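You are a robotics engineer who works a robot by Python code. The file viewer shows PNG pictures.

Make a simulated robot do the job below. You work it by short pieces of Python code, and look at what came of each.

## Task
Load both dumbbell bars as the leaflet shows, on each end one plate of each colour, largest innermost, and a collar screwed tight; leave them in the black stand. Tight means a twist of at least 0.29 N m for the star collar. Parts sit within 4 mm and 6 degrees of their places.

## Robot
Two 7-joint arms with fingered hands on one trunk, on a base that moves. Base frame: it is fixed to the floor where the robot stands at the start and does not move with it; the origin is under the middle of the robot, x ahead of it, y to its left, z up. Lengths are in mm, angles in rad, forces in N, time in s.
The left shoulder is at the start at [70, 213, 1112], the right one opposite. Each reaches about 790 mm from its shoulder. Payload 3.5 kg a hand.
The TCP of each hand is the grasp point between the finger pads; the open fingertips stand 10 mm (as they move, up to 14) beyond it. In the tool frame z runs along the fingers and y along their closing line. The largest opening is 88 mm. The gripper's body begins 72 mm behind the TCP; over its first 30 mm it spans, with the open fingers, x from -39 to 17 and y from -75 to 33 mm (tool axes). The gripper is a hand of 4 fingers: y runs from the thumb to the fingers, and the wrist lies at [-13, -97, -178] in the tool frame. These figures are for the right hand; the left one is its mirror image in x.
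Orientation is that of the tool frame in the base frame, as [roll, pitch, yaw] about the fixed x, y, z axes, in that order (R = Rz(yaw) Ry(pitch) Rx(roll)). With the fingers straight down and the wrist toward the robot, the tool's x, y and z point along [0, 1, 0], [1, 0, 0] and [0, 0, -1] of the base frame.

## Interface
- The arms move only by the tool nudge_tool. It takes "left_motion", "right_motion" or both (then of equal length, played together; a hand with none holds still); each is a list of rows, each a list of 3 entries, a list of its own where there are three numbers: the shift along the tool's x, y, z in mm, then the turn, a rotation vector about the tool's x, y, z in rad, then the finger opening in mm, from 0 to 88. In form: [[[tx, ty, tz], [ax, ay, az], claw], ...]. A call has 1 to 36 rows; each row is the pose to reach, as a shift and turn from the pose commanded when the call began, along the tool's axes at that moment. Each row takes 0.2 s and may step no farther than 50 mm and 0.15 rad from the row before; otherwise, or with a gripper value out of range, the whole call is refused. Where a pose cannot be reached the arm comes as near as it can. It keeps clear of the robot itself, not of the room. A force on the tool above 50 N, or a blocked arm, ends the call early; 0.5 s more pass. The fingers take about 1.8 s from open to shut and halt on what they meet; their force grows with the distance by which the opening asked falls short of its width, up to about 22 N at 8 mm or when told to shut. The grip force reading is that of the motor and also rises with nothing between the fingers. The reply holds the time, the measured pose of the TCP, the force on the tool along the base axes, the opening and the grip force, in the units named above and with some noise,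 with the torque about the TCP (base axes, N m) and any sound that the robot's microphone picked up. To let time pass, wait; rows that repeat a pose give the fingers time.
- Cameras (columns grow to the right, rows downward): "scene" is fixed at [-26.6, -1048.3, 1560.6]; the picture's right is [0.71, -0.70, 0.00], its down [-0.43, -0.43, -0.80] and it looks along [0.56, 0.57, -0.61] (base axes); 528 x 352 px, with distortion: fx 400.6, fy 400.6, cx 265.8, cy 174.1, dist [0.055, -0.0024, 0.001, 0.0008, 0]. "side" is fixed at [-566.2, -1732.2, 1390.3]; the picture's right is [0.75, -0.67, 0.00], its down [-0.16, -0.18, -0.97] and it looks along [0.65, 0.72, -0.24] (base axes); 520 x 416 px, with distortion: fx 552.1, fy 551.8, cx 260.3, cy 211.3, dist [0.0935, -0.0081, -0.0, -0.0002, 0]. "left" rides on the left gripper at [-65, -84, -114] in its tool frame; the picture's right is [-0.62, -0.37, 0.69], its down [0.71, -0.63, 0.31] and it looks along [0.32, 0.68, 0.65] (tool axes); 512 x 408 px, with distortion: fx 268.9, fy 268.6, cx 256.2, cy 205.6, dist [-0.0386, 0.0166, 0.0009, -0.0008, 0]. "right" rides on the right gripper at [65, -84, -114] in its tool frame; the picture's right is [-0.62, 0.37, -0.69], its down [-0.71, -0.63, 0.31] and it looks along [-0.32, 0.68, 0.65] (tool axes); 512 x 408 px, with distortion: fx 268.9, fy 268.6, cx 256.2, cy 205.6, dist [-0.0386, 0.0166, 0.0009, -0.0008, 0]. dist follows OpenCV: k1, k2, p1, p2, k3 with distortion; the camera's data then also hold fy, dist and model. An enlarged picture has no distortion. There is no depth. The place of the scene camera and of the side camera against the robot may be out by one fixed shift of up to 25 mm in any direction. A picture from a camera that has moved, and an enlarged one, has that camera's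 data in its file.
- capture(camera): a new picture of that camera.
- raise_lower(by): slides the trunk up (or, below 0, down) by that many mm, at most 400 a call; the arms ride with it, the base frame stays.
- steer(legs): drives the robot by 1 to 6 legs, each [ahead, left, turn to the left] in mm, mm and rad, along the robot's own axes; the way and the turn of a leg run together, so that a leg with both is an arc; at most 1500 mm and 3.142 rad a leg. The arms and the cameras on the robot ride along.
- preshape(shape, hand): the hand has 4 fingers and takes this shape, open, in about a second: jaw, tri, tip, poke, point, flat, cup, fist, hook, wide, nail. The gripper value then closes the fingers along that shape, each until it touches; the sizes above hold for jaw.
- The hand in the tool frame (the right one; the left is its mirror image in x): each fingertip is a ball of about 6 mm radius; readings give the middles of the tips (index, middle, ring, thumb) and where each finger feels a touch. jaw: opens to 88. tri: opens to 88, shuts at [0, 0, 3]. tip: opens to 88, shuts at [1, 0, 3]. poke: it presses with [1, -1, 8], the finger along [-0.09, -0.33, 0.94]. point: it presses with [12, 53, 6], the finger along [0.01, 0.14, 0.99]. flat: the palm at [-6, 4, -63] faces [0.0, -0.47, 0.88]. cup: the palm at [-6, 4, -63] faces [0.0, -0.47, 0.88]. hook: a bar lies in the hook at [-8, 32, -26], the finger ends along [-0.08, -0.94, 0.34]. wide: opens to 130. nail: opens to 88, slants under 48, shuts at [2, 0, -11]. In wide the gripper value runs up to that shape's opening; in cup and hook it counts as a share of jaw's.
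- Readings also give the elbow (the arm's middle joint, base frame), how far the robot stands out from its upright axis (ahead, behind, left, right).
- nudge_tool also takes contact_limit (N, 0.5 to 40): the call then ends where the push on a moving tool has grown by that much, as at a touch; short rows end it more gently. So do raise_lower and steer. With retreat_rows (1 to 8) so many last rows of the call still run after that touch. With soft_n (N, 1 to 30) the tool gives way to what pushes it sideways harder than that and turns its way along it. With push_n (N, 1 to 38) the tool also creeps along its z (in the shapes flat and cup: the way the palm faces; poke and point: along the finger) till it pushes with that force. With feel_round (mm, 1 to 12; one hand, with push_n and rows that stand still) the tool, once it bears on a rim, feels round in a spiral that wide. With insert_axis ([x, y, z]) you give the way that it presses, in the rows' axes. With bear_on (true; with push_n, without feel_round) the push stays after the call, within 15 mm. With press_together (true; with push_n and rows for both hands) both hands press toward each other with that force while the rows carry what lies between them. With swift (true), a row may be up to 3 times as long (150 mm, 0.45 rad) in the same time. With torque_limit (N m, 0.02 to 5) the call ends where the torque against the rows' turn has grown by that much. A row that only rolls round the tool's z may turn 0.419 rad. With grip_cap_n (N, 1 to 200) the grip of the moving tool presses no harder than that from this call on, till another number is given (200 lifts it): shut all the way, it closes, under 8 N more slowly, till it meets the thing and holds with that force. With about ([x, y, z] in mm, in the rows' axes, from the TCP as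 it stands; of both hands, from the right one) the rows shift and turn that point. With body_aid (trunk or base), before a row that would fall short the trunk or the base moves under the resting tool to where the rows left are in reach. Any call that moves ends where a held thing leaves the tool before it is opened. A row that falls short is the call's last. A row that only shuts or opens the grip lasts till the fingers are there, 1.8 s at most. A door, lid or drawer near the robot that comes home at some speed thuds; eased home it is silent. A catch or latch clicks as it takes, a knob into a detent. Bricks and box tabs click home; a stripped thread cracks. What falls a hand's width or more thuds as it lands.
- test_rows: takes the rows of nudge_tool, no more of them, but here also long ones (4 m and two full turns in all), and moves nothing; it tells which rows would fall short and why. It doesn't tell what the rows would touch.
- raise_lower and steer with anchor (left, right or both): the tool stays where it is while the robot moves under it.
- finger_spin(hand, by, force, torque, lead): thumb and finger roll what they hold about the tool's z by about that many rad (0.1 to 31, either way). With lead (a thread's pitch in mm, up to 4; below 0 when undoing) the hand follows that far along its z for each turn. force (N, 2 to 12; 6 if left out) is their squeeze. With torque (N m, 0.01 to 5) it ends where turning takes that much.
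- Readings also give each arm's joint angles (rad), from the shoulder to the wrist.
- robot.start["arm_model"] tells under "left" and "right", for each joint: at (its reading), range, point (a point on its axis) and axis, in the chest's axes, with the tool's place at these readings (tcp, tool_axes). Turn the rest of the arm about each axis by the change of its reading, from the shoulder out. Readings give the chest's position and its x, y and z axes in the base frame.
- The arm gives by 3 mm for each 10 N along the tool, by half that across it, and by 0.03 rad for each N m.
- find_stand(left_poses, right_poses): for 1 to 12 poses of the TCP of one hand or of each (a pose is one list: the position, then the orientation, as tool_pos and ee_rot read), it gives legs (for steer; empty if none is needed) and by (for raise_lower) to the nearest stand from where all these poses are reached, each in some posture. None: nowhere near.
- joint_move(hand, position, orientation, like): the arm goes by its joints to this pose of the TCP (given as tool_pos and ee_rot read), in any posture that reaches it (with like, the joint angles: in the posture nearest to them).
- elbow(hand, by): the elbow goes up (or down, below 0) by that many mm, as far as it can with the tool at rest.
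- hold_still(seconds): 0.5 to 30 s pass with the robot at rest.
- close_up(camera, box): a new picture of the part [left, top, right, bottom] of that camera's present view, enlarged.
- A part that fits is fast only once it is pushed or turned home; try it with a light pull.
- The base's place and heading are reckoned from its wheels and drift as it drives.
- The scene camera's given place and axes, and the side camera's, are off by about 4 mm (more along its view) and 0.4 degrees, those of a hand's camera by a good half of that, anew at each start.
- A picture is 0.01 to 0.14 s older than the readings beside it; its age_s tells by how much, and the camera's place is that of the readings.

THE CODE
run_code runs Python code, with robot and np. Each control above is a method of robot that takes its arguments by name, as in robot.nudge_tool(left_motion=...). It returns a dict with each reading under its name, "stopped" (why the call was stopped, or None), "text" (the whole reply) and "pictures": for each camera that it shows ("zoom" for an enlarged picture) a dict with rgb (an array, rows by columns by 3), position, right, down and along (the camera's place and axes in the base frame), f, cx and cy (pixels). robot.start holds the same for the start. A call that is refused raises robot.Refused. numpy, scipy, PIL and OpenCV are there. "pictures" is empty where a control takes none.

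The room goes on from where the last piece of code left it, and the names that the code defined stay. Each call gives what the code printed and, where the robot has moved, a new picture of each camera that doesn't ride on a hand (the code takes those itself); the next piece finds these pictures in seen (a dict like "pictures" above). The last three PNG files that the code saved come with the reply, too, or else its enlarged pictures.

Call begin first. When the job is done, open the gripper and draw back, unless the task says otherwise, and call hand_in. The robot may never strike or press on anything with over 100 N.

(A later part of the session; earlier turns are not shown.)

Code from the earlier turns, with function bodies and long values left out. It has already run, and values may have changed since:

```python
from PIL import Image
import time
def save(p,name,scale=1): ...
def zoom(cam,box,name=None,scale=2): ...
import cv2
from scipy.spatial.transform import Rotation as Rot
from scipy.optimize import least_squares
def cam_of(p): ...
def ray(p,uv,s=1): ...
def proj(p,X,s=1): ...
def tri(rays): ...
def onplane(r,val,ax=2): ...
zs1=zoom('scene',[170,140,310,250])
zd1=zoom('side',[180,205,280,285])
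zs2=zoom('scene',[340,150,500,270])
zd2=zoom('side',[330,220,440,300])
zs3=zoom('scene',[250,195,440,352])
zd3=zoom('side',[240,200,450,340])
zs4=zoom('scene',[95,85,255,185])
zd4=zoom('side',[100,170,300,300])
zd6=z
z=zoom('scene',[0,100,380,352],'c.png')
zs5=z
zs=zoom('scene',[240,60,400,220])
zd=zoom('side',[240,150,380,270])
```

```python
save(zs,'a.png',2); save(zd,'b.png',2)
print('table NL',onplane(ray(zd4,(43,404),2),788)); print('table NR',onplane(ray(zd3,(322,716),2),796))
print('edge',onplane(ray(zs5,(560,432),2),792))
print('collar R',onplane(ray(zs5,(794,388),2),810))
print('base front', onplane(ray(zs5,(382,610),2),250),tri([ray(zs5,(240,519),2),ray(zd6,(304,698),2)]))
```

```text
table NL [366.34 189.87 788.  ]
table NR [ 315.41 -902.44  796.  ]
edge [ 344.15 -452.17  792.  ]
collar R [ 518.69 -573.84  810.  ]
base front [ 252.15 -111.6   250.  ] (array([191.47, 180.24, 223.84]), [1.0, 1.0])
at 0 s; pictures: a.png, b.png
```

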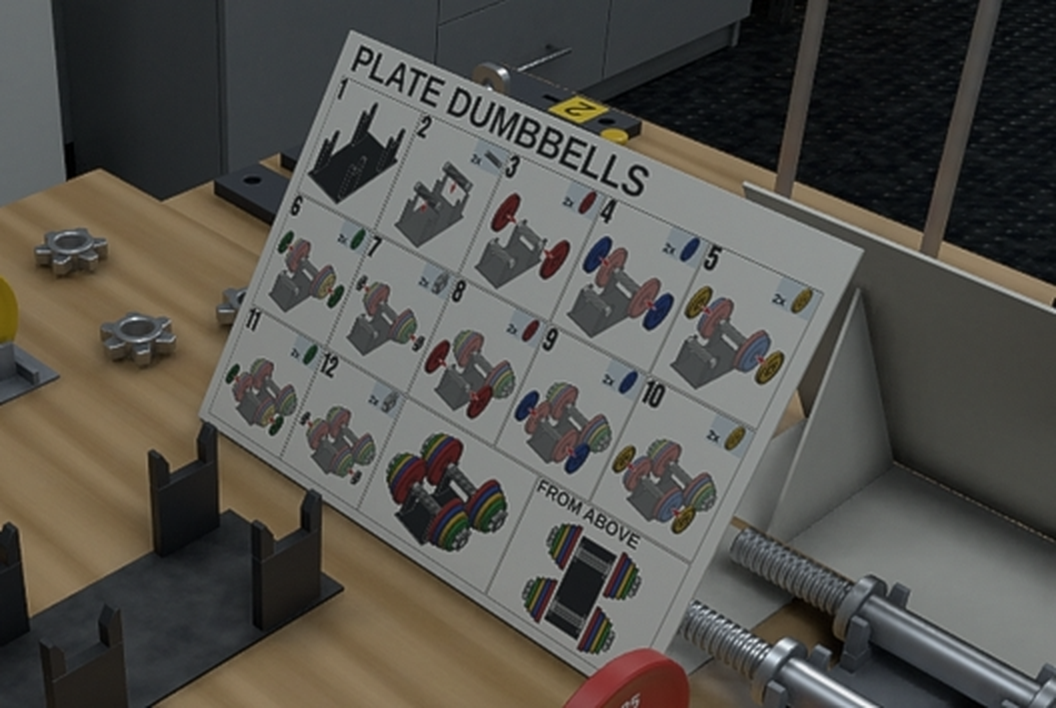

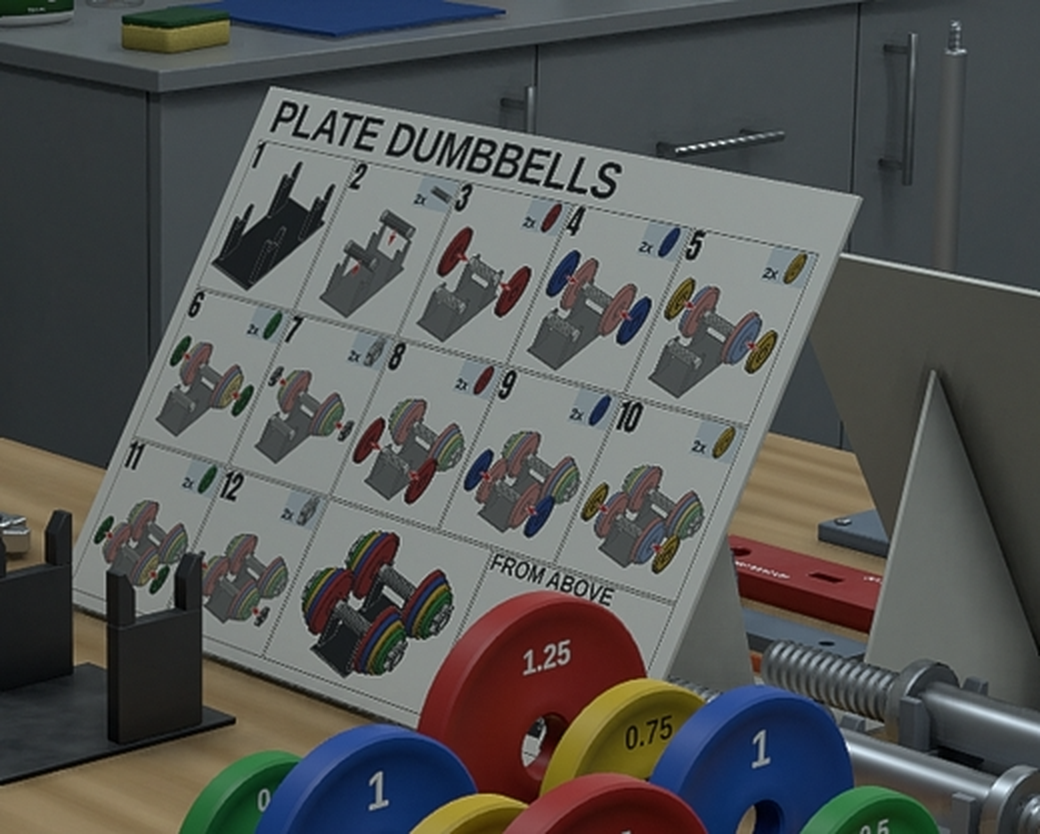

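```python
TL=tri([ray(zs,(353,31),2),ray(zd,(272,87),2)]); TR=tri([ray(zs,(863,251),2),ray(zd,(860,197),2)])
print(TL,TR)
BL=onplane(ray(zs,(199,416),2),795); print('BL',BL)
print('BR approx',BL+TR[0]-TL[0])
print('bar2 inner end',tri([ray(zs,(738,545),2),ray(zd,(770,663),2)]))
print('bar2 inner shoulder',tri([ray(zs2,(390,278),2),ray(zd2,(363,322),2)]))
print('bar2 outer shoulder',tri([ray(zs2,(645,420),2),ray(zd2,(668,434),2)]))
print('bar1 outer shoulder',tri([ray(zs2,(535,517),2),ray(zd2,(497,493),2)]))
print('bar1 inner shoulder',onplane(ray(zs2,(281,364),2),827))
print('collar3',onplane(ray(zs4,(1075,305),2),803))
print(robot.find_stand.__doc__)
```

```text
(array([ 868.92, -206.94, 1055.13]), [2.0, 2.0]) (array([ 833.7 , -641.62, 1060.45]), [2.5, 2.5])
BL [ 711.22 -205.88  795.  ]
BR approx [ 675.99 -640.56  800.32]
bar2 inner end (array([ 830.66, -601.98,  825.83]), [2.2, 2.2])
bar2 inner shoulder (array([ 825.52, -695.93,  833.43]), [1.1, 1.1])
bar2 outer shoulder (array([ 822.22, -822.64,  828.92]), [3.7, 3.7])
bar1 outer shoulder (array([ 737.16, -817.52,  827.46]), [2.6, 2.6])
bar1 inner shoulder [ 746.07 -690.23  827.  ]
collar3 [ 852.2  -119.79  803.  ]
None
at 0 s; pictures: none, as the robot has not moved
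```

```python
AM=robot.start['arm_model']
def fk(h,q,allp=False):
    m=AM[h]; R=np.eye(3); t=np.zeros(3); pts=[]; axs=[]
    for i in range(7):
        p=np.array(m['point'][i]); a=np.array(m['axis'][i]); a=a/np.linalg.norm(a)
        pts.append(R@p+t); axs.append(R@a)
        Ri=Rot.from_rotvec(a*(q[i]-m['at'][i])).as_matrix()
        t=R@(p-Ri@p)+t; R=R@Ri
    P=R@np.array(m['tcp'])+t; Rt=R@np.array(m['tool_axes']).T
    return (P,Rt,np.array(pts),np.array(axs)) if allp else (P,Rt)
def ik(h,P,R,q0,it=80,margin=0.05):
    lo,hi=np.array(AM[h]['range']).T; lo=lo+margin; hi=hi-margin
    q=np.clip(np.array(q0,float),lo,hi)
    for k in range(it):
        p,r,pts,axs=fk(h,q,True)
        e=np.r_[(P-p)/200,Rot.from_matrix(R@r.T).as_rotvec()]
        if np.linalg.norm(e)<1e-3: break
        J=np.vstack([np.cross(axs,p-pts).T/200,axs.T])
        act=np.ones(7,bool)
        for _ in range(3):
            Ja=J*act; dq=Ja.T@np.linalg.solve(Ja@Ja.T+1e-3*np.eye(6),e)
            bad=((q<=lo+1e-9)&(dq<0))|((q>=hi-1e-9)&(dq>0))
            if not bad.any(): break
            act&=~bad
        s=np.abs(dq).max(); 
        if s>0.3: dq*=0.3/s
        q=np.clip(q+dq,lo,hi)
    return q,np.linalg.norm(e)
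def Rzy(z,y):
    z=np.array(z,float); z/=np.linalg.norm(z); y=np.array(y,float); y=y-z*(y@z); y/=np.linalg.norm(y)
    return np.stack([np.cross(y,z),y,z],1)
def sols(h,P,R,chest,n=25,seed=0):
    rg=np.random.default_rng(seed); lo,hi=np.array(AM[h]['range']).T; out=[]
    for i in range(n):
        q,e=ik(h,np.array(P)-chest,R,rg.uniform(lo,hi),60)
        if e<2e-3:
            pts=fk(h,q,True)[2]+chest
            out.append((min((q-lo).min(),(hi-q).min()),q,pts[3]))
    return sorted(out,key=lambda a:-a[0])
dn=[0,0,-1]
def rollR(s,a): # tool z along +y*s ; a=0 thumb up, a>0 thumb toward robot
    return Rzy([0,s,0],[np.sin(a),0,-np.cos(a)])
poses=[('bar far',[825,-760,828],Rzy(dn,[1,0,0])),('rack near out',[418,-860,890],Rzy(dn,[0,1,0])),('rack far in',[575,-690,890],Rzy(dn,[0,1,0])),
('far seat',[603,-440,895],Rzy(dn,[0,1,0])),('near seat',[437,-440,895],Rzy(dn,[0,1,0])),('near seat rev',[437,-440,895],Rzy(dn,[0,-1,0])),('hold near',[437,-360,868],Rzy(dn,[1,0,0]))]
for a in (-1,-0.5,0,0.7,1.4): poses+=[(f'collar far {a}',[603,-510,868],rollR(1,a)),(f'collar near {a}',[437,-510,868],rollR(1,a))]
t0=time.time()
for chest in ([100,-360,1112],[100,-360,1260]):
    print(chest)
    for n,P,R in poses:
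        s=sols('right',P,R,np.array(chest),12)
        print('  ',n,len(s),*( (round(s[0][0],2),s[0][1],s[0][2]) if s else ()))
print(time.time()-t0)
```

```text
[100, -360, 1112]
   bar far 0
   rack near out 7 0.27 [ 2.39  0.82 -0.86  1.33 -1.2  -1.12 -1.7 ] [ 308.14 -802.02 1235.13]
   rack far in 5 0.69 [ 2.27  0.6  -0.18  1.44 -0.6  -0.99 -1.65] [ 369.73 -741.9  1247.13]
   far seat 5 0.83 [ 2.12  0.42  0.61  1.61  0.1  -0.65 -1.62] [ 415.08 -677.38 1237.54]
   near seat 5 0.21 [ 1.5   0.92  1.74  2.31  1.04 -0.16 -1.7 ] [ 368.61 -789.41 1104.32]
   near seat rev 3 0.09 [ 2.23 -0.21  1.05  2.    1.37 -0.64  1.87] [ 400.52 -484.79 1275.07]
   hold near 3 0.08 [ 2.11 -0.19  1.19  2.36  1.39  0.33  0.97] [ 417.6  -488.61 1249.75]
   collar far -1 4 0.34 [ 1.53  0.57  0.86  0.92  0.06 -1.67  1.94] [ 426.95 -712.93 1084.61]
   collar near -1 3 0.71 [ 1.75  1.03  0.82  1.8   0.56 -1.17  1.53] [ 340.   -812.5  1123.71]
   collar far -0.5 3 0.78 [ 1.74  0.7   0.69  1.27  0.04 -1.23  1.55] [ 406.68 -746.04 1132.41]
   collar near -0.5 3 0.5 [ 1.82  1.2   0.86  2.01  0.6  -0.8   1.19] [ 296.12 -838.29 1126.09]
   collar far 0 6 0.97 [ 1.9   0.77  0.48  1.54 -0.18 -0.8   1.25] [ 385.63 -766.67 1161.14]
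   collar near 0 6 0.33 [ 0.65  1.39  2.19  2.18  0.8  -0.43  0.77] [ 226.93 -857.62 1063.37]
   collar far 0.7 5 0.78 [ 1.9   0.82  0.31  1.73 -0.56 -0.32  0.69] [ 372.47 -781.94 1153.99]
   collar near 0.7 8 0.22 [ 2.13  0.88 -0.27  2.3  -0.8  -0.14  0.25] [ 336.56 -804.11 1185.2 ]
   collar far 1.4 5 0.57 [ 1.48  0.93  0.61  1.64 -0.89 -0.25  0.  ] [ 354.71 -798.17 1073.19]
   collar near 1.4 8 0.35 [ 1.6   1.13  0.14  2.17 -1.07 -0.26 -0.5 ] [ 297.92 -836.64 1088.28]
[100, -360, 1260]
   bar far 0
   rack near out 6 0.84 [ 1.97  1.03 -0.35  1.23 -0.63 -1.04 -2.17] [ 311.65 -828.63 1292.61]
   rack far in 6 0.86 [ 1.79  0.78  0.34  1.26 -0.05 -0.89 -2.14] [ 385.76 -771.23 1282.93]
   far seat 5 0.85 [ 1.5   0.52  1.16  1.36  0.59 -0.43 -2.15] [ 436.26 -693.99 1230.82]
   near seat 4 0.44 [ 0.96  0.86  1.81  2.07  0.96  0.13 -2.16] [ 346.42 -777.48 1144.23]
   near seat rev 1 0.06 [ 1.73 -0.29  0.86  1.76  1.41 -0.27  1.91] [ 443.71 -464.9  1285.38]
   hold near 6 0.32 [ 0.63  0.43  1.61  2.12 -0.02  1.69 -1.62] [ 334.98 -667.63 1035.34]
   collar far -1 0
   collar near -1 2 0.3 [ 1.06  0.74  1.34  1.18  1.17 -1.09  0.81] [ 371.33 -750.77 1140.86]
   collar far -0.5 3 0.31 [ 1.17  0.29  0.95  0.35  0.8  -1.5   0.69] [ 428.59 -633.29 1133.46]
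   collar near -0.5 2 0.34 [ 0.69  0.96  1.95  1.51  1.13 -0.58  0.61] [ 297.86 -798.33 1121.05]
   collar far 0 4 1.08 [ 1.33  0.68  0.82  1.13 -0.09 -0.84  1.01] [ 399.9  -739.46 1184.18]
   collar near 0 5 0.71 [ 0.85  1.17  1.5   1.8   0.45 -0.42  0.49] [ 273.73 -831.72 1166.36]
   collar far 0.7 5 1.07 [ 1.16  0.81  0.93  1.29 -0.4  -0.47  0.43] [ 362.83 -769.41 1157.23]
   collar near 0.7 8 0.7 [ 1.29  0.95  0.38  1.82 -0.77 -0.2   0.18] [ 334.59 -804.93 1186.12]
   collar far 1.4 4 0.54 [ 0.79  0.68  1.16  0.95 -0.93 -0.54  0.02] [ 334.38 -736.35 1079.02]
   collar near 1.4 8 0.6 [ 0.05  1.03  1.97  1.64 -0.42 -0.6  -0.72] [ 188.55 -811.19 1087.65]
13.447474479675293
at 0 s; pictures: none, as the robot has not moved
```

```python
ST={}
def upd(r):
    global ST
    for k,v in r.items():
        if k not in('pictures','text','stopped'): ST[k]=v
    return r
upd(robot.start)
r=upd(robot.raise_lower(by=100)); print(r['stopped'])
r=upd(robot.steer(legs=[[0,-360,0],[120,0,0]])); print(r['text'])
```

```text
None
time_s: 5.9
left_tool_pos: [640.2, -328.8, 1267.1]
left_ee_rot: [-3.138, -0.002, 1.558]
left_ft_force: [-0.5, 0.6, 0.5]
left_wrist_torque: [-0.02, 0.04, 0.01]
left_finger_gap: 87.6
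left_grasp_force: 0.1
left_shape: jaw
left_fingertips: [[-4.5, 49.2, 1.4], [9.5, 49.9, 3.4], [23.2, 49.1, 0.3], [0.5, -49.7, 1.2]]
left_joint angles: [2.798, 0.002, 0.754, 1.503, 0.789, -0.63, -0.061]
left_elbow: [306.3, -160.0, 1479.9]
right_tool_pos: [318.2, -892.8, 1183.5]
right_ee_rot: [-3.137, -0.002, 1.557]
right_ft_force: [-0.5, -1.1, 0.4]
right_wrist_torque: [0.0, -0.04, 0.0]
right_finger_gap: 87.6
right_grasp_force: 0.1
right_shape: jaw
right_fingertips: [[4.5, 48.4, 2.1], [-8.3, 49.9, 3.3], [-23.7, 50.0, -0.5], [0.4, -49.9, 0.8]]
right_joint angles: [2.969, 0.279, -1.777, 1.897, -1.258, -0.658, -0.789]
right_elbow: [221.5, -677.9, 1484.7]
trunk travel left (down, up): [-772.0, 68.0]
robot x, y, heading: [117.1, -354.9, -0.011]
stands out: [588.0, 265.0, 277.0, 599.0]
chest position: [117.7, -354.4, 1209.0]
chest axes: [[0.9999, -0.0142, -0.0026], [0.0142, 0.9999, 0.0012], [0.0026, -0.0013, 1.0]]
at 6 s; pictures: scene, side
```

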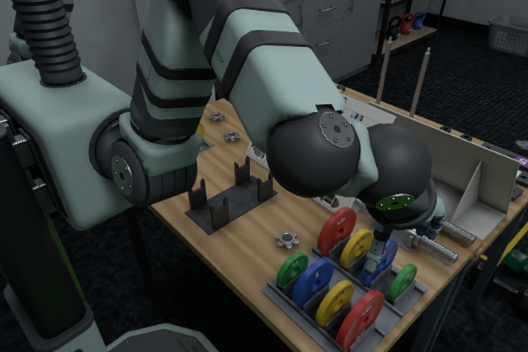

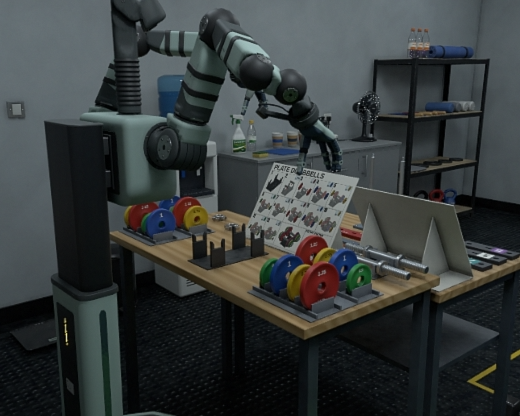

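```python
def pose(h): return np.array(ST[h+'_tool_pos'],float),Rot.from_euler('xyz',ST[h+'_ee_rot']).as_matrix()
def qof(h): return np.array(ST[h+'_joint angles'])
def chest(): return np.array(ST['chest position']),np.array(ST['chest axes']).T
def rpy(R): return [float(a) for a in Rot.from_matrix(R).as_euler('xyz')]
CL={'left':88.,'right':88.}
def st(h,r=None):
    P,R=pose(h)
    print(h[0],'P',P.round(1),'z',R[:,2].round(3),'y',R[:,1].round(3),'F',np.array(ST[h+'_ft_force']),'T',np.array(ST[h+'_wrist_torque']),'gap',ST[h+'_finger_gap'],'g',ST[h+'_grasp_force'], ('STOP '+str(r['stopped'])) if r and r['stopped'] else '', r.get('sound','') if r else '')
KNOWN=set(robot.start.keys())
def extra(r):
    e={k:v for k,v in r.items() if k not in KNOWN}
    if e: print('   extra',e)
def rows_to(h,P=None,R=None,claw=None,v=30,w=0.1,n=None,frm=None):
    P0,R0=frm if frm is not None else pose(h)
    d=np.zeros(3) if P is None else R0.T@(np.array(P,float)-P0)
    rv=np.zeros(3) if R is None else Rot.from_matrix(R0.T@R).as_rotvec()
    c=CL[h] if claw is None else claw
    if n is None: n=int(max(1,np.ceil(max(np.linalg.norm(d)/v,np.linalg.norm(rv)/w)*1.3)))
    out=[]
    for i in range(1,n+1):
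        t=i/n; s=0.5*t+0.5*(t*t*(3-2*t))
        out.append([(d*s).tolist(),(rv*s).tolist(),float(c)])
    return out
def nudge(h,rows,quiet=False,**kw):
    r=upd(robot.nudge_tool(**{h+'_motion':rows},**kw)); CL[h]=rows[-1][2]
    if not quiet or r['stopped']: st(h,r)
    if not quiet: extra(r)
    return r
def go(h,P=None,R=None,claw=None,v=30,w=0.1,quiet=False,**kw):
    while True:
        rows=rows_to(h,P,R,claw,v,w)
        if len(rows)<=36: return nudge(h,rows,quiet,**kw)
        r=nudge(h,rows[:len(rows)//2][:36],True,**kw)
        if r['stopped']: return r
def rel(h,d,claw=None,v=20,quiet=False,**kw):
    P,R=pose(h); return go(h,P+np.array(d,float),None,claw,v,quiet=quiet,**kw)
def grip(h,c,quiet=False,**kw): return nudge(h,[[[0,0,0],[0,0,0],float(c)]],quiet,**kw)
def cap(cam,name=None,scale=2):
    r=robot.capture(camera=cam); p=r['pictures'][cam]
    if name: save(p,name,scale)
    return p
def jm(h,P,R,like=None):
    kw={} if like is None else {'like':[float(a) for a in like]}
    r=upd(robot.joint_move(hand=h,position=[float(a) for a in P],orientation=rpy(R),**kw)); st(h,r); print('   q',qof(h),'elbow',ST[h+'_elbow']); return r
Rf=Rzy(dn,[1,0,0])
C,_=chest()
for h,P in (('right',[480,-720,1120]),('left',[480,-50,1120])):
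    for s in sols(h,P,Rf,C,20)[:6]: print(h,round(s[0],2),s[1],s[2])
```

```text
right 0.16 [ 2.51 -0.23 -1.39  2.35 -1.29 -0.13 -0.55] [ 363.62 -526.82 1443.63]
right 0.07 [ 2.42 -0.24 -1.48  2.35 -1.4  -0.11 -0.54] [ 380.5  -524.11 1429.28]
right 0.05 [ 2.92 -0.07 -0.99  2.37 -0.74 -0.18 -0.59] [ 266.53 -569.74 1494.87]
at 6 s; pictures: none, as the robot has not moved
```

```python
SG={'right':1,'left':-1}
RP={h:Rzy(dn,[0,SG[h],0]) for h in SG}
for h,P in (('right',[520,-680,1080]),('left',[520,-40,1080])):
    for s in sols(h,P,RP[h],C,20)[:6]: print(h,round(s[0],2),s[1],s[2])
print(robot.test_rows(right_motion=rows_to('right',[520,-680,1080],RP['right']))['text'])
print(robot.test_rows(left_motion=rows_to('left',[520,-40,1120],RP['left']))['text'])
```

```text
right 0.32 [ 2.56  0.34 -0.66  1.71 -1.14 -0.93 -1.42] [ 354.76 -680.73 1424.29]
right 0.15 [ 2.48  0.28 -0.75  1.68 -1.32 -0.87 -1.35] [ 372.02 -666.65 1416.97]
right 0.11 [ 2.32  1.2   1.01  1.67  1.36 -0.85 -2.57] [ 291.71 -831.26 1287.82]
right 0.07 [-0.88  1.94 -2.05  1.66  1.4  -0.83 -2.59] [ 293.79 -831.95 1282.43]
right 0.06 [ 2.25  1.21  1.11  1.65  1.41 -0.83 -2.59] [ 294.35 -832.06 1281.22]
right 0.06 [ 2.25  1.21  1.12  1.65  1.41 -0.83 -2.59] [ 294.41 -832.07 1281.08]
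left 0.31 [ 2.55  0.29 -0.67  1.75 -1.16 -0.89 -1.41] [ 358.12  -37.34 1427.36]
left 0.13 [ 2.28  1.2   1.07  1.71  1.34 -0.83 -2.5 ] [ 293.55  126.1  1283.8 ]
left 0.12 [ 2.47  0.22 -0.77  1.71 -1.35 -0.82 -1.34] [ 377.12  -54.03 1418.55]
left 0.07 [ 2.2   1.21  1.2   1.7   1.4  -0.8  -2.52] [ 296.78  126.9  1275.79]
left 0.05 [-0.97  1.93 -1.91  1.7   1.41 -0.79 -2.53] [ 297.83  127.13 1273.5 ]
left 0.05 [ 2.17  1.21  1.23  1.7   1.41 -0.79 -2.53] [ 297.87  127.05 1273.31]
every row is in reach
right fingertips at the last pose, as now bent (base frame): [[513.0, -629.0, 1079.0], [527.0, -628.0, 1078.0], [541.0, -628.0, 1081.0], [518.0, -728.0, 1081.0]]
every row is in reach
left fingertips at the last pose, as now bent (base frame): [[514.0, -87.0, 1118.0], [528.0, -88.0, 1117.0], [542.0, -88.0, 1120.0], [519.0, 12.0, 1119.0]]
at 6 s; pictures: scene, side
```

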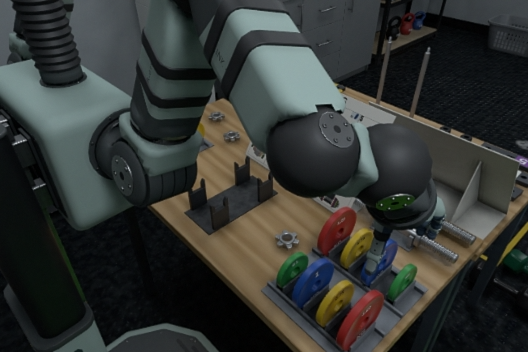

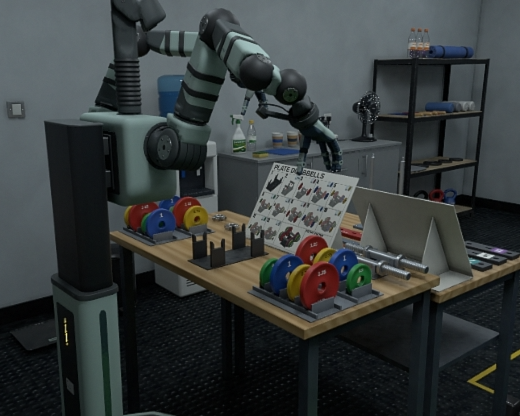

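```python
go('left',[520,-40,1120],RP['left']); print(qof('left'),ST['left_elbow'])
go('right',[520,-680,1080],RP['right']); print(qof('right'),ST['right_elbow'])
VIEWS=[]
def view(h,name=None,scale=2):
    r=robot.capture(camera=h); p=r['pictures'][h]; p=dict(p); p['hand']=h; p['pose']=pose(h); p['q']=qof(h)
    if name: save(p,name,scale)
    return p
VIEWS+= [view('left','a.png'),view('right','b.png')]
print({k:v for k,v in VIEWS[-1].items() if k!='rgb'}); print(ST['chest position'])
```

```text
l P [ 518.8  -38.3 1120. ] z [ 0.   -0.01 -1.  ] y [-0.   -1.    0.01] F [0.6 0.8 0. ] T [ 0.   -0.04  0.01] gap 87.6 g 0.0  
   extra {"left joints allow a turn about the tool's z of": [1.92, -5.236]}
[ 2.82  1.03  0.39  1.76  0.96 -1.05 -2.34] [268.9, 102.6, 1356.6]
r P [ 518.6 -681.1 1081.4] z [-0.  0. -1.] y [0.01 1.   0.  ] F [ 0.6 -0.8 -0.9] T [ 0.    0.   -0.02] gap 87.6 g 0.0  
   extra {"right joints allow a turn about the tool's z of": [1.92, -1.92]}
[ 2.54  0.31 -0.68  1.7  -1.2  -0.92 -1.39] [354.5, -677.0, 1421.3]
{'position': array([ 454.1, -765. , 1195.9]), 'right': array([0.62, 0.37, 0.69]), 'down': array([ 0.71, -0.63, -0.31]), 'along': array([ 0.32,  0.68, -0.65]), 'f': 268.9, 'cx': 256.2, 'cy': 205.6, 'fy': 268.6, 'dist': array([-0.04,  0.02,  0.  , -0.  ,  0.  ]), 'model': 'radial', 'age_s': 0.064, 'hand': 'right', 'pose': (array([ 518.6, -681.1, 1081.4]), array([[-1.,  0., -0.],
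       [ 0.,  1.,  0.],
       [ 0.,  0., -1.]])), 'q': array([ 2.54,  0.31, -0.68,  1.7 , -1.2 , -0.92, -1.39])}
[117.3, -352.0, 1209.2]
at 16 s; pictures: scene, side, a.png, b.png
```

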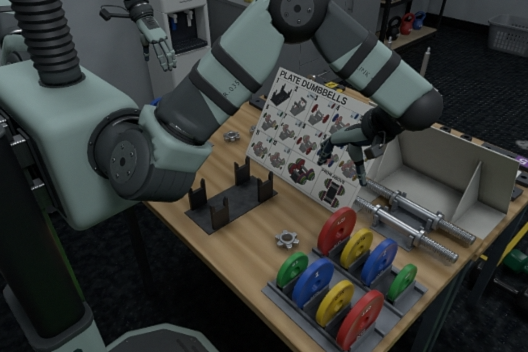

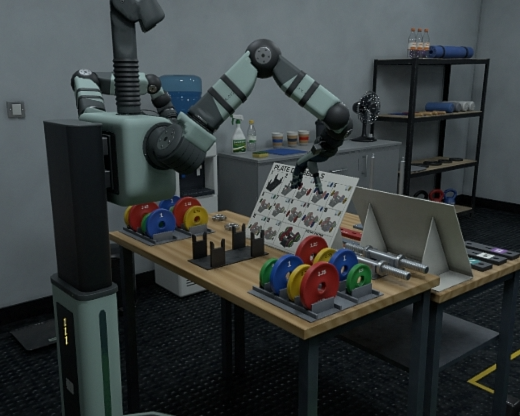

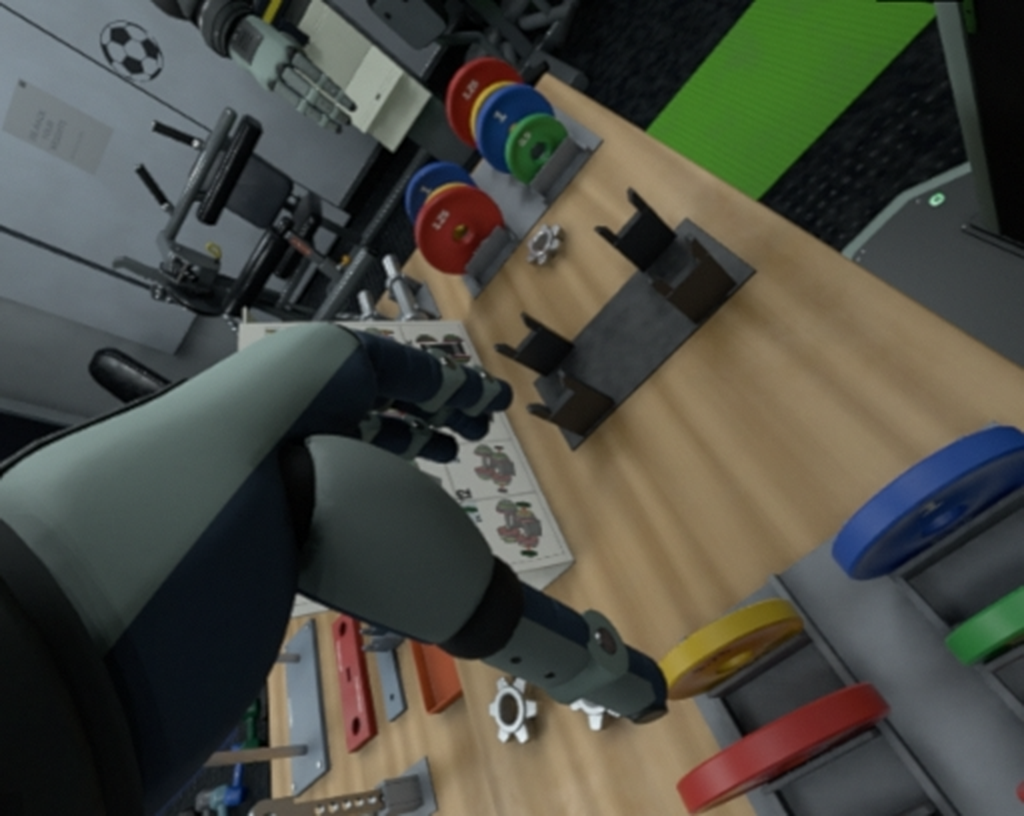

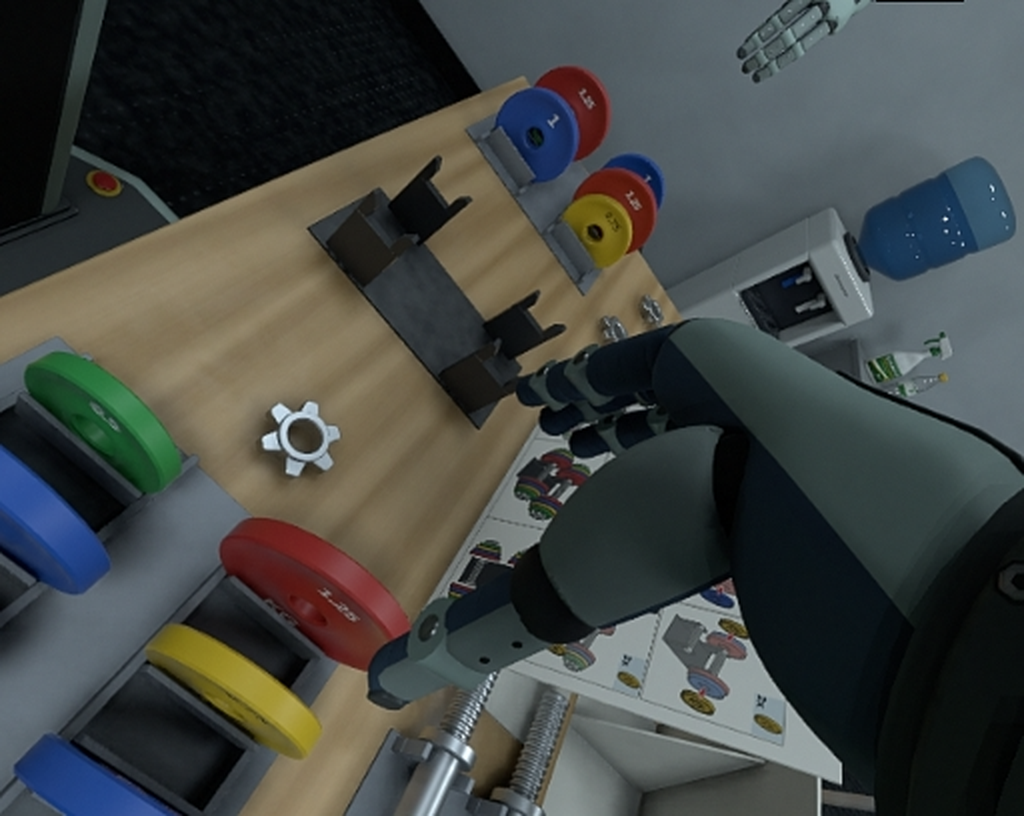

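```python
L,Rr=VIEWS
print('NL',tri([ray(L,(755,271),2),ray(Rr,(379,187),2)]))
print('NR',tri([ray(L,(688,219),2),ray(Rr,(307,229),2)]))
def tiltR(a): return Rzy([np.sin(a),0,-np.cos(a)],[np.cos(a),0,np.sin(a)])
t0=time.time()
for bx in (117,170):
  for cz in (1080,1140):
    for a in (0,0.2,0.35):
        s=sols('right',[825,-760,828],tiltR(a),np.array([bx,-353,cz]),8); print(bx,cz,a,'far bar',len(s),*( (round(s[0][0],2),s[0][1],s[0][2]) if s else ()))
for bx in (170,):
  for cz in (1200,1270):
    ps=[('rack near in',[418,-680,870],RP['right']),('near seat',[437,-440,895],RP['right']),('hold near',[437,-360,868],tiltR(0)),('hold near-.4',[437,-360,868],tiltR(-0.4))]+[(f'collar near {a}',[437,-510,868],rollR(1,a)) for a in (-0.7,0,0.7)]
    for n,P,R in ps:
        s=sols('right',P,R,np.array([bx,-353,cz]),12); print(bx,cz,n,len(s),*( (round(s[0][0],2),s[0][1],s[0][2]) if s else ()))
print(time.time()-t0)
```

```text
NL (array([ 382.53, -286.74,  806.49]), [2.0, 2.0])
NR (array([ 377.64, -400.25,  803.74]), [0.4, 0.4])
117 1080 0 far bar 6 0.42 [ 1.66  0.44  0.37  0.45  0.12 -0.62 -0.62] [ 457.66 -680.74 1079.59]
117 1080 0.2 far bar 7 0.83 [ 1.8   0.6   0.45  0.86  0.06 -0.21 -0.75] [ 434.35 -721.47 1112.53]
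117 1080 0.35 far bar 6 0.97 [ 1.77  0.73  0.6   1.01  0.01 -0.01 -0.91] [ 415.46 -749.26 1104.5 ]
117 1140 0 far bar 0
117 1140 0.2 far bar 6 0.67 [ 1.59  0.58  0.54  0.71  0.01 -0.2  -0.77] [ 441.03 -712.62 1121.93]
117 1140 0.35 far bar 6 0.81 [ 1.62  0.62  0.43  0.85 -0.18  0.01 -0.72] [ 433.45 -725.45 1126.44]
170 1080 0 far bar 6 0.97 [ 1.98  0.57  0.2   1.06  0.08 -0.32 -0.62] [ 480.31 -717.38 1156.44]
170 1080 0.2 far bar 7 1.02 [ 1.7   0.97  1.11  1.22  0.45  0.06 -1.25] [ 427.22 -792.17 1093.06]
170 1080 0.35 far bar 7 1.17 [ 1.8   1.    0.84  1.34  0.14  0.16 -1.17] [ 415.27 -800.94 1102.07]
170 1140 0 far bar 6 0.92 [ 1.78  0.62  0.41  0.95  0.14 -0.26 -0.75] [ 485.65 -725.18 1166.75]
170 1140 0.2 far bar 6 1.11 [ 1.7   0.84  0.73  1.14  0.15  0.03 -1.04] [ 450.47 -770.92 1148.06]
170 1140 0.35 far bar 6 1.19 [ 1.75  0.83  0.51  1.23 -0.14  0.17 -0.96] [ 448.53 -772.66 1152.97]
170 1200 rack near in 7 0.36 [ 2.    0.4  -0.85  2.13 -1.1  -0.38 -2.26] [ 485.58 -698.22 1293.7 ]
170 1200 near seat 3 0.05 [ 0.92  0.97  1.99  2.46  1.11  0.18 -1.87] [ 394.5  -793.43 1096.25]
170 1200 hold near 0
170 1200 hold near-.4 4 0.14 [ 1.71 -0.03  1.17  2.26  1.33  0.33  0.7 ] [ 530.84 -527.98 1229.94]
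170 1200 collar near -0.7 3 0.55 [ 1.75  1.01  0.38  1.96  0.17 -0.8   1.24] [ 405.57 -808.8  1205.22]
170 1200 collar near 0 8 0.35 [ 0.35  1.44  2.04  2.16  0.54 -0.32  0.49] [ 272.6  -853.31 1144.47]
170 1200 collar near 0.7 8 0.34 [ 1.59  1.07 -0.02  2.17 -0.83 -0.18 -0.05] [ 379.74 -823.43 1175.37]
170 1270 rack near in 6 0.51 [ 2.08  0.87 -0.4   2.01 -0.39 -0.4  -2.45] [ 409.09 -796.97 1337.5 ]
170 1270 near seat 4 0.22 [ 0.78  0.97  1.84  2.29  0.91  0.29 -2.17] [ 377.18 -791.74 1141.05]
170 1270 hold near 4 0.13 [ 0.18  0.3   2.05  2.19  1.12  1.88 -0.95] [ 303.54 -626.64  988.24]
170 1270 hold near-.4 6 0.08 [ 0.59  0.33  1.47  2.11 -1.09  1.92 -2.53] [ 396.47 -633.55 1029.76]
170 1270 collar near -0.7 2 0.35 [ 0.58  1.04  1.92  1.62  1.12 -0.63  0.71] [ 340.67 -805.37 1131.95]
170 1270 collar near 0 8 0.58 [ 0.31  1.27  1.97  1.93  0.52 -0.33  0.33] [ 283.18 -837.97 1166.01]
170 1270 collar near 0.7 8 0.61 [ 1.11  1.08  0.44  1.91 -0.77 -0.23 -0.04] [ 361.73 -818.49 1181.41]
6.088694095611572
at 16 s; pictures: none, as the robot has not moved
```

```python
np.set_printoptions(precision=3,suppress=True,linewidth=170)
for i in range(4):
    r=upd(robot.hold_still(seconds=0.5)); p=cap('right')
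    print(r['right_tool_pos'],r['right_ee_rot'],r['right_ft_force'],r['right_wrist_torque'],p['position'],np.array(p['along']).tolist())
print(r['text'])
```

```text
[518.7, -681.0, 1081.3] [3.14, -0.002, 3.137] [0.4, -0.8, 0.0] [0.0, -0.01, -0.05] [ 454.3 -764.9 1195.9] [0.3246, 0.6834, -0.6539]
[518.7, -681.0, 1081.3] [3.14, -0.002, 3.137] [-0.6, 0.0, -0.2] [-0.05, 0.01, -0.01] [ 454.2 -764.9 1195.8] [0.3245, 0.6834, -0.6539]
[518.6, -681.0, 1081.3] [3.14, -0.002, 3.137] [-0.2, -0.7, -0.9] [0.05, 0.01, -0.01] [ 454.2 -764.9 1195.8] [0.3246, 0.6834, -0.6539]
[518.6, -681.0, 1081.3] [3.14, -0.002, 3.137] [-0.3, 0.4, 0.6] [-0.02, -0.01, 0.03] [ 454.2 -764.9 1195.9] [0.3246, 0.6834, -0.6539]
time_s: 18.5
left_tool_pos: [518.3, -37.9, 1119.8]
left_ee_rot: [3.136, -0.001, -0.001]
left_ft_force: [-0.4, -1.1, 0.2]
left_mean force: [-0.19, 0.42, 0.19]
left_wrist_torque: [0.02, 0.02, -0.02]
left_finger_gap: 87.6
left_grasp_force: 0.0
left_shape: jaw
left_fingertips: [[-4.5, 49.2, 1.4], [9.5, 49.9, 3.4], [23.2, 49.1, 0.3], [0.5, -49.7, 1.2]]
left_joint angles: [2.831, 1.03, 0.387, 1.763, 0.967, -1.056, -2.339]
left_elbow: [266.6, 104.9, 1355.1]
right_tool_pos: [518.6, -681.0, 1081.3]
right_ee_rot: [3.14, -0.002, 3.137]
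right_ft_force: [-0.3, 0.4, 0.6]
right_mean force: [-0.12, -0.06, -0.64]
right_wrist_torque: [-0.02, -0.01, 0.03]
right_finger_gap: 87.6
right_grasp_force: 0.0
right_shape: jaw
right_fingertips: [[4.5, 48.4, 2.1], [-8.3, 49.9, 3.3], [-23.7, 50.0, -0.5], [0.4, -49.9, 0.8]]
right_joint angles: [2.543, 0.314, -0.677, 1.703, -1.196, -0.918, -1.391]
right_elbow: [354.5, -677.0, 1421.3]
trunk travel left (down, up): [-772.0, 68.0]
robot x, y, heading: [116.9, -355.0, -0.011]
stands out: [467.0, 265.0, 535.0, 513.0]
chest position: [117.3, -352.0, 1209.2]
chest axes: [[0.9999, -0.0143, -0.0026], [0.0143, 0.9999, -0.0003], [0.0026, 0.0003, 1.0]]
at 18 s; pictures: scene, side
```

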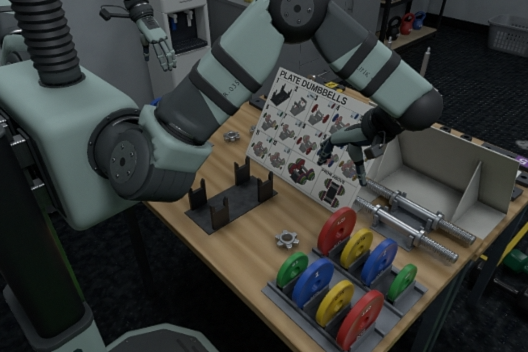

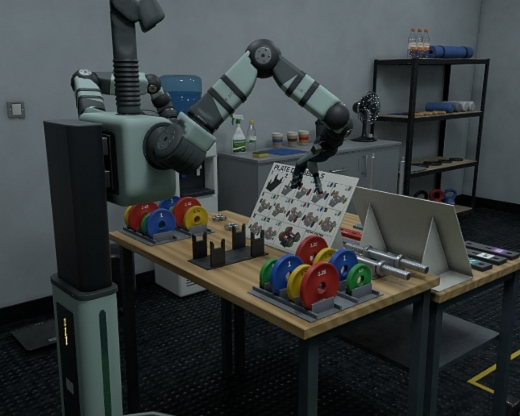

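```python
def settle(t=0.5): return upd(robot.hold_still(seconds=t))
def mirror(h,P,rv):
    P=np.array(P,float); rv=np.array(rv,float)
    if h=='left': P[1]=-700-P[1]; rv=rv*np.array([-1,1,-1])
    return P,Rot.from_rotvec(rv).as_matrix()@RP[h]
cal=[([520,-680,1060],[0,0,0]),([520,-560,1020],[0,0,0]),([560,-520,1020],[-0.3,0,0]),([560,-560,1040],[0,0,-0.6]),([520,-500,1040],[0,-0.3,-0.9]),([500,-600,1040],[0.35,0,-0.4]),
     ([560,-600,1040],[0,0.3,0.0]),([600,-560,1040],[-0.3,0.2,0.4]),([600,-680,1060],[-0.3,-0.2,0.2]),([560,-780,1060],[-0.2,0,-0.5]),([520,-700,1080],[0,0,0])]
VIEWS=[]
for h in ('right','left'):
    for P,rv in cal:
        P,R=mirror(h,P,rv)
        t=robot.test_rows(**{h+'_motion':rows_to(h,P,R)})['text']
        if not t.startswith('every'): print(h,P,t[:200]); continue
        r=go(h,P,R,claw=40,quiet=True); settle(); VIEWS.append(view(h))
        if r['stopped']: break
print(len(VIEWS))
def sheet(ps,name,cols=4,s=0.75):
    ims=[Image.fromarray(np.asarray(p['rgb'] if isinstance(p,dict) else p).astype(np.uint8)) for p in ps]
    w=int(max(i.width for i in ims)*s); hh=int(max(i.height for i in ims)*s); rws=(len(ims)+cols-1)//cols
    o=Image.new('RGB',(w*cols,hh*rws))
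    for k,i in enumerate(ims): o.paste(i.resize((int(i.width*s),int(i.height*s)),Image.LANCZOS),((k%cols)*w,(k//cols)*hh))
    o.save(name)
sheet([v for v in VIEWS if v['hand']=='right'],'a.png',4,0.6); sheet([v for v in VIEWS if v['hand']=='left'],'b.png',4,0.6)
```

```text
right [ 520. -500. 1040.] right hand would fall short: row 6 (row 6: joint 4 at its end (1 is at the shoulder); short by 10.0 mm and 0.052 rad; the last pose is in reach with the trunk moved by -100.0 mm; with body_aid the rob
left [ 520. -200. 1040.] left hand would fall short: row 5, 6 (row 5: joint 4 at its end (1 is at the shoulder); short by 4.0 mm and 0.017 rad; the last pose is in reach with the trunk moved by -100.0 mm; with body_aid the ro
20
at 66 s; pictures: scene, side, a.png, b.png
```

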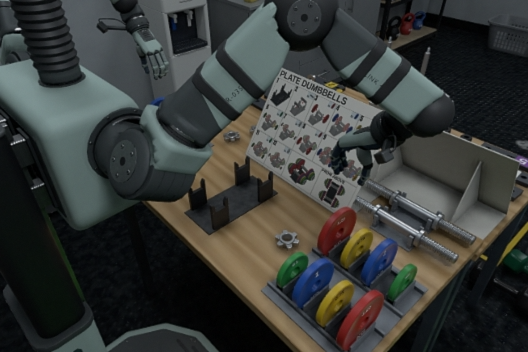

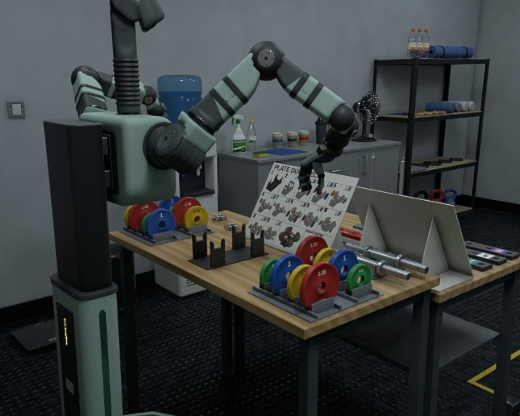

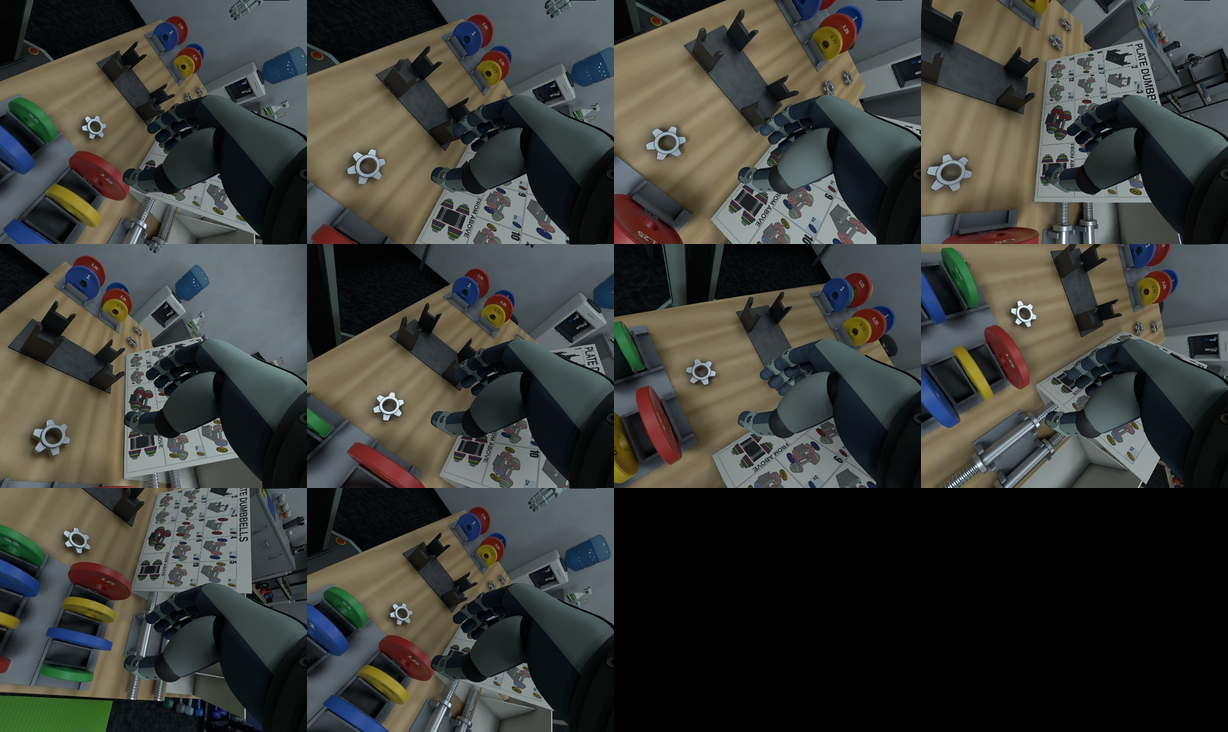

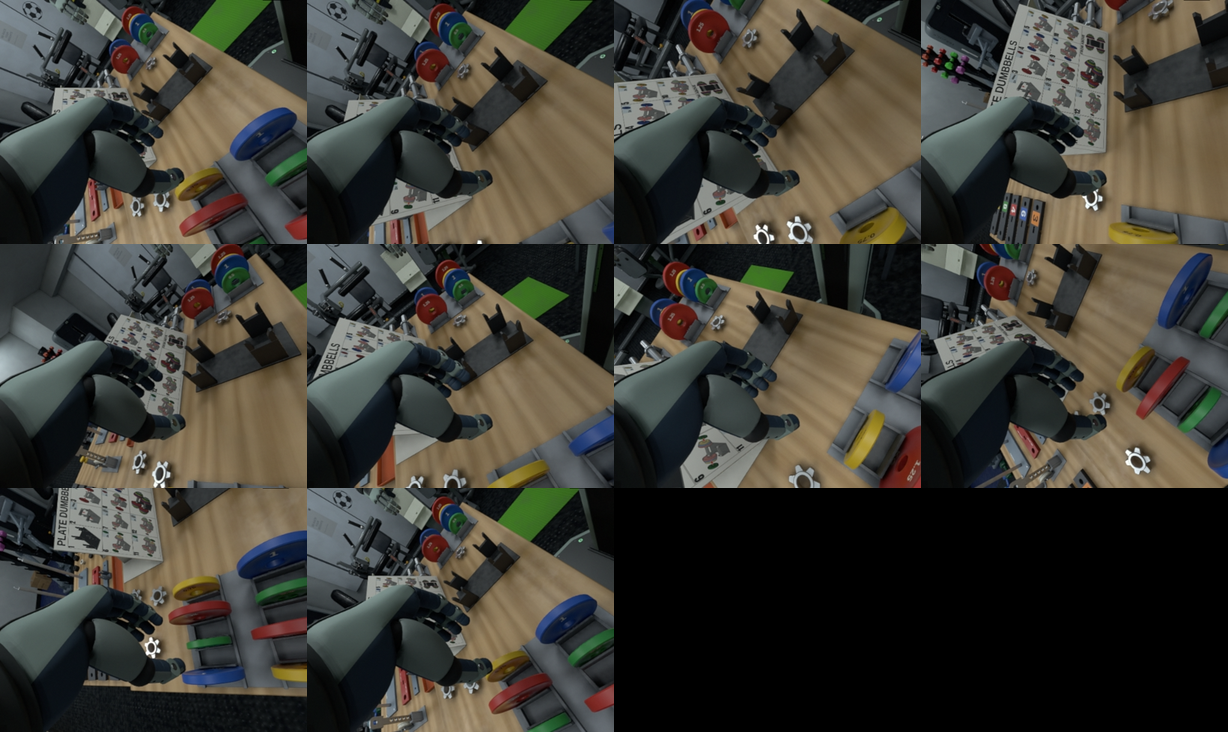

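```python
sift=cv2.SIFT_create(nfeatures=4000,contrastThreshold=0.015)
poly=np.array([(512,235),(350,150),(250,185),(215,280),(205,335),(260,335),(345,315),(410,408),(512,408)])
def handmask(h):
    m=np.full((408,512),255,np.uint8); p=poly.copy()
    if h=='left': p[:,0]=511-p[:,0]
    cv2.fillPoly(m,[p],0); return m
def rays(p,uv):
    uv=np.asarray(uv,float).reshape(-1,1,2); K=np.array([[p['f'],0,p['cx']],[0,p.get('fy',p['f']),p['cy']],[0,0,1.]])
    xy=cv2.undistortPoints(uv,K,np.array(p.get('dist',np.zeros(5)),float))[:,0]
    return np.c_[xy,np.ones(len(xy))]
def Rc(p): return np.stack([p['right'],p['down'],p['along']],1)
F=[]
for v in VIEWS:
    g=cv2.cvtColor(v['rgb'].astype(np.uint8),cv2.COLOR_RGB2GRAY); g=cv2.resize(g,None,fx=2,fy=2,interpolation=cv2.INTER_CUBIC)
    k,d=sift.detectAndCompute(g,cv2.resize(handmask(v['hand']),None,fx=2,fy=2))
    uv=(np.array([a.pt for a in k])-0.25+0.5)/2-0.5
    d=np.sqrt(d/d.sum(1,keepdims=True)).astype(np.float32)
    F.append((uv,d,rays(v,uv)))
print([len(f[0]) for f in F])
bf=cv2.BFMatcher(); PAIRS=[]
for i in range(len(VIEWS)):
    for j in range(i+1,len(VIEWS)):
        m=[a for a,b in bf.knnMatch(F[i][1],F[j][1],k=2) if a.distance<0.75*b.distance]
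        if not m: continue
        a=np.array([x.queryIdx for x in m]); b=np.array([x.trainIdx for x in m])
        d1=F[i][2][a]@Rc(VIEWS[i]).T; d2=F[j][2][b]@Rc(VIEWS[j]).T
        d1/=np.linalg.norm(d1,axis=1)[:,None]; d2/=np.linalg.norm(d2,axis=1)[:,None]
        t=np.array(VIEWS[j]['position'])-VIEWS[i]['position']; n=np.cross(t,d1); n/=np.linalg.norm(n,axis=1)[:,None]
        e=(n*d2).sum(1); ok=np.abs(e)<0.025
        if ok.sum()>=6: PAIRS.append((i,j,a[ok],b[ok]))
print(len(PAIRS),sum(len(p[2]) for p in PAIRS), [(p[0],p[1],len(p[2])) for p in PAIRS if p[0]<10<=p[1]])
def corr(p,x):  # x: shift (camera axes, mm), rotvec (camera axes, mrad)
    R=Rc(p); return np.array(p['position'])+R@x[:3], R@Rot.from_rotvec(x[3:]/1000).as_matrix()
def res(x):
    cs=[corr(v,x[:6] if v['hand']=='right' else x[6:]) for v in VIEWS]; out=[]
    for i,j,a,b in PAIRS:
        t=cs[j][0]-cs[i][0]; t=t/np.linalg.norm(t); d1=F[i][2][a]@cs[i][1].T; d2=F[j][2][b]@cs[j][1].T
        n1=np.cross(t,d1); n2=np.cross(t,d2); e=(n1*d2).sum(1)
        g1=(n1@cs[j][1])[:,:2]; g2=(n2@cs[i][1])[:,:2]
        out.append(269*e/np.sqrt((g1**2).sum(1)+(g2**2).sum(1)))
    return np.r_[np.concatenate(out),x*np.tile([1/3]*3+[1/6]*3,2)*0.3]
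print('before',np.median(np.abs(res(np.zeros(12)))))
s=least_squares(res,np.zeros(12),loss='cauchy',f_scale=0.3); print(s.x,np.median(np.abs(s.fun)))
print(np.sqrt(np.diag(np.linalg.inv(s.jac.T@s.jac)))*0.25)
XH=s.x.copy()
```

```text
[2450, 2455, 2432, 3341, 2238, 2133, 2141, 2382, 3438, 2484, 1410, 1171, 1241, 2034, 1510, 1428, 1036, 1285, 1727, 1518]
123 12943 [(0, 12, 17), (1, 12, 12), (1, 13, 17), (1, 14, 11), (1, 19, 6), (2, 12, 17), (2, 13, 15), (2, 17, 6), (3, 11, 15), (3, 12, 13), (3, 13, 79), (3, 14, 7), (3, 16, 12), (3, 18, 106), (4, 10, 6), (4, 11, 7), (4, 13, 13), (4, 14, 13), (4, 18, 8), (5, 13, 8), (5, 18, 14), (6, 13, 10), (6, 14, 8), (7, 12, 7), (8, 10, 7), (8, 11, 9), (8, 12, 35), (8, 13, 132), (8, 14, 42), (8, 15, 43), (8, 17, 16), (8, 18, 64), (9, 12, 22)]
before 0.44653220418810863
[ 0.611 -1.579 -2.506 -7.89  -2.026 -1.37   2.999 -1.669 -0.631 -0.951 -4.356 -1.996] 0.4081074406722895
[0.096 0.112 0.101 0.218 0.201 0.143 0.134 0.128 0.099 0.189 0.189 0.128]
at 66 s; pictures: none, as the robot has not moved
```

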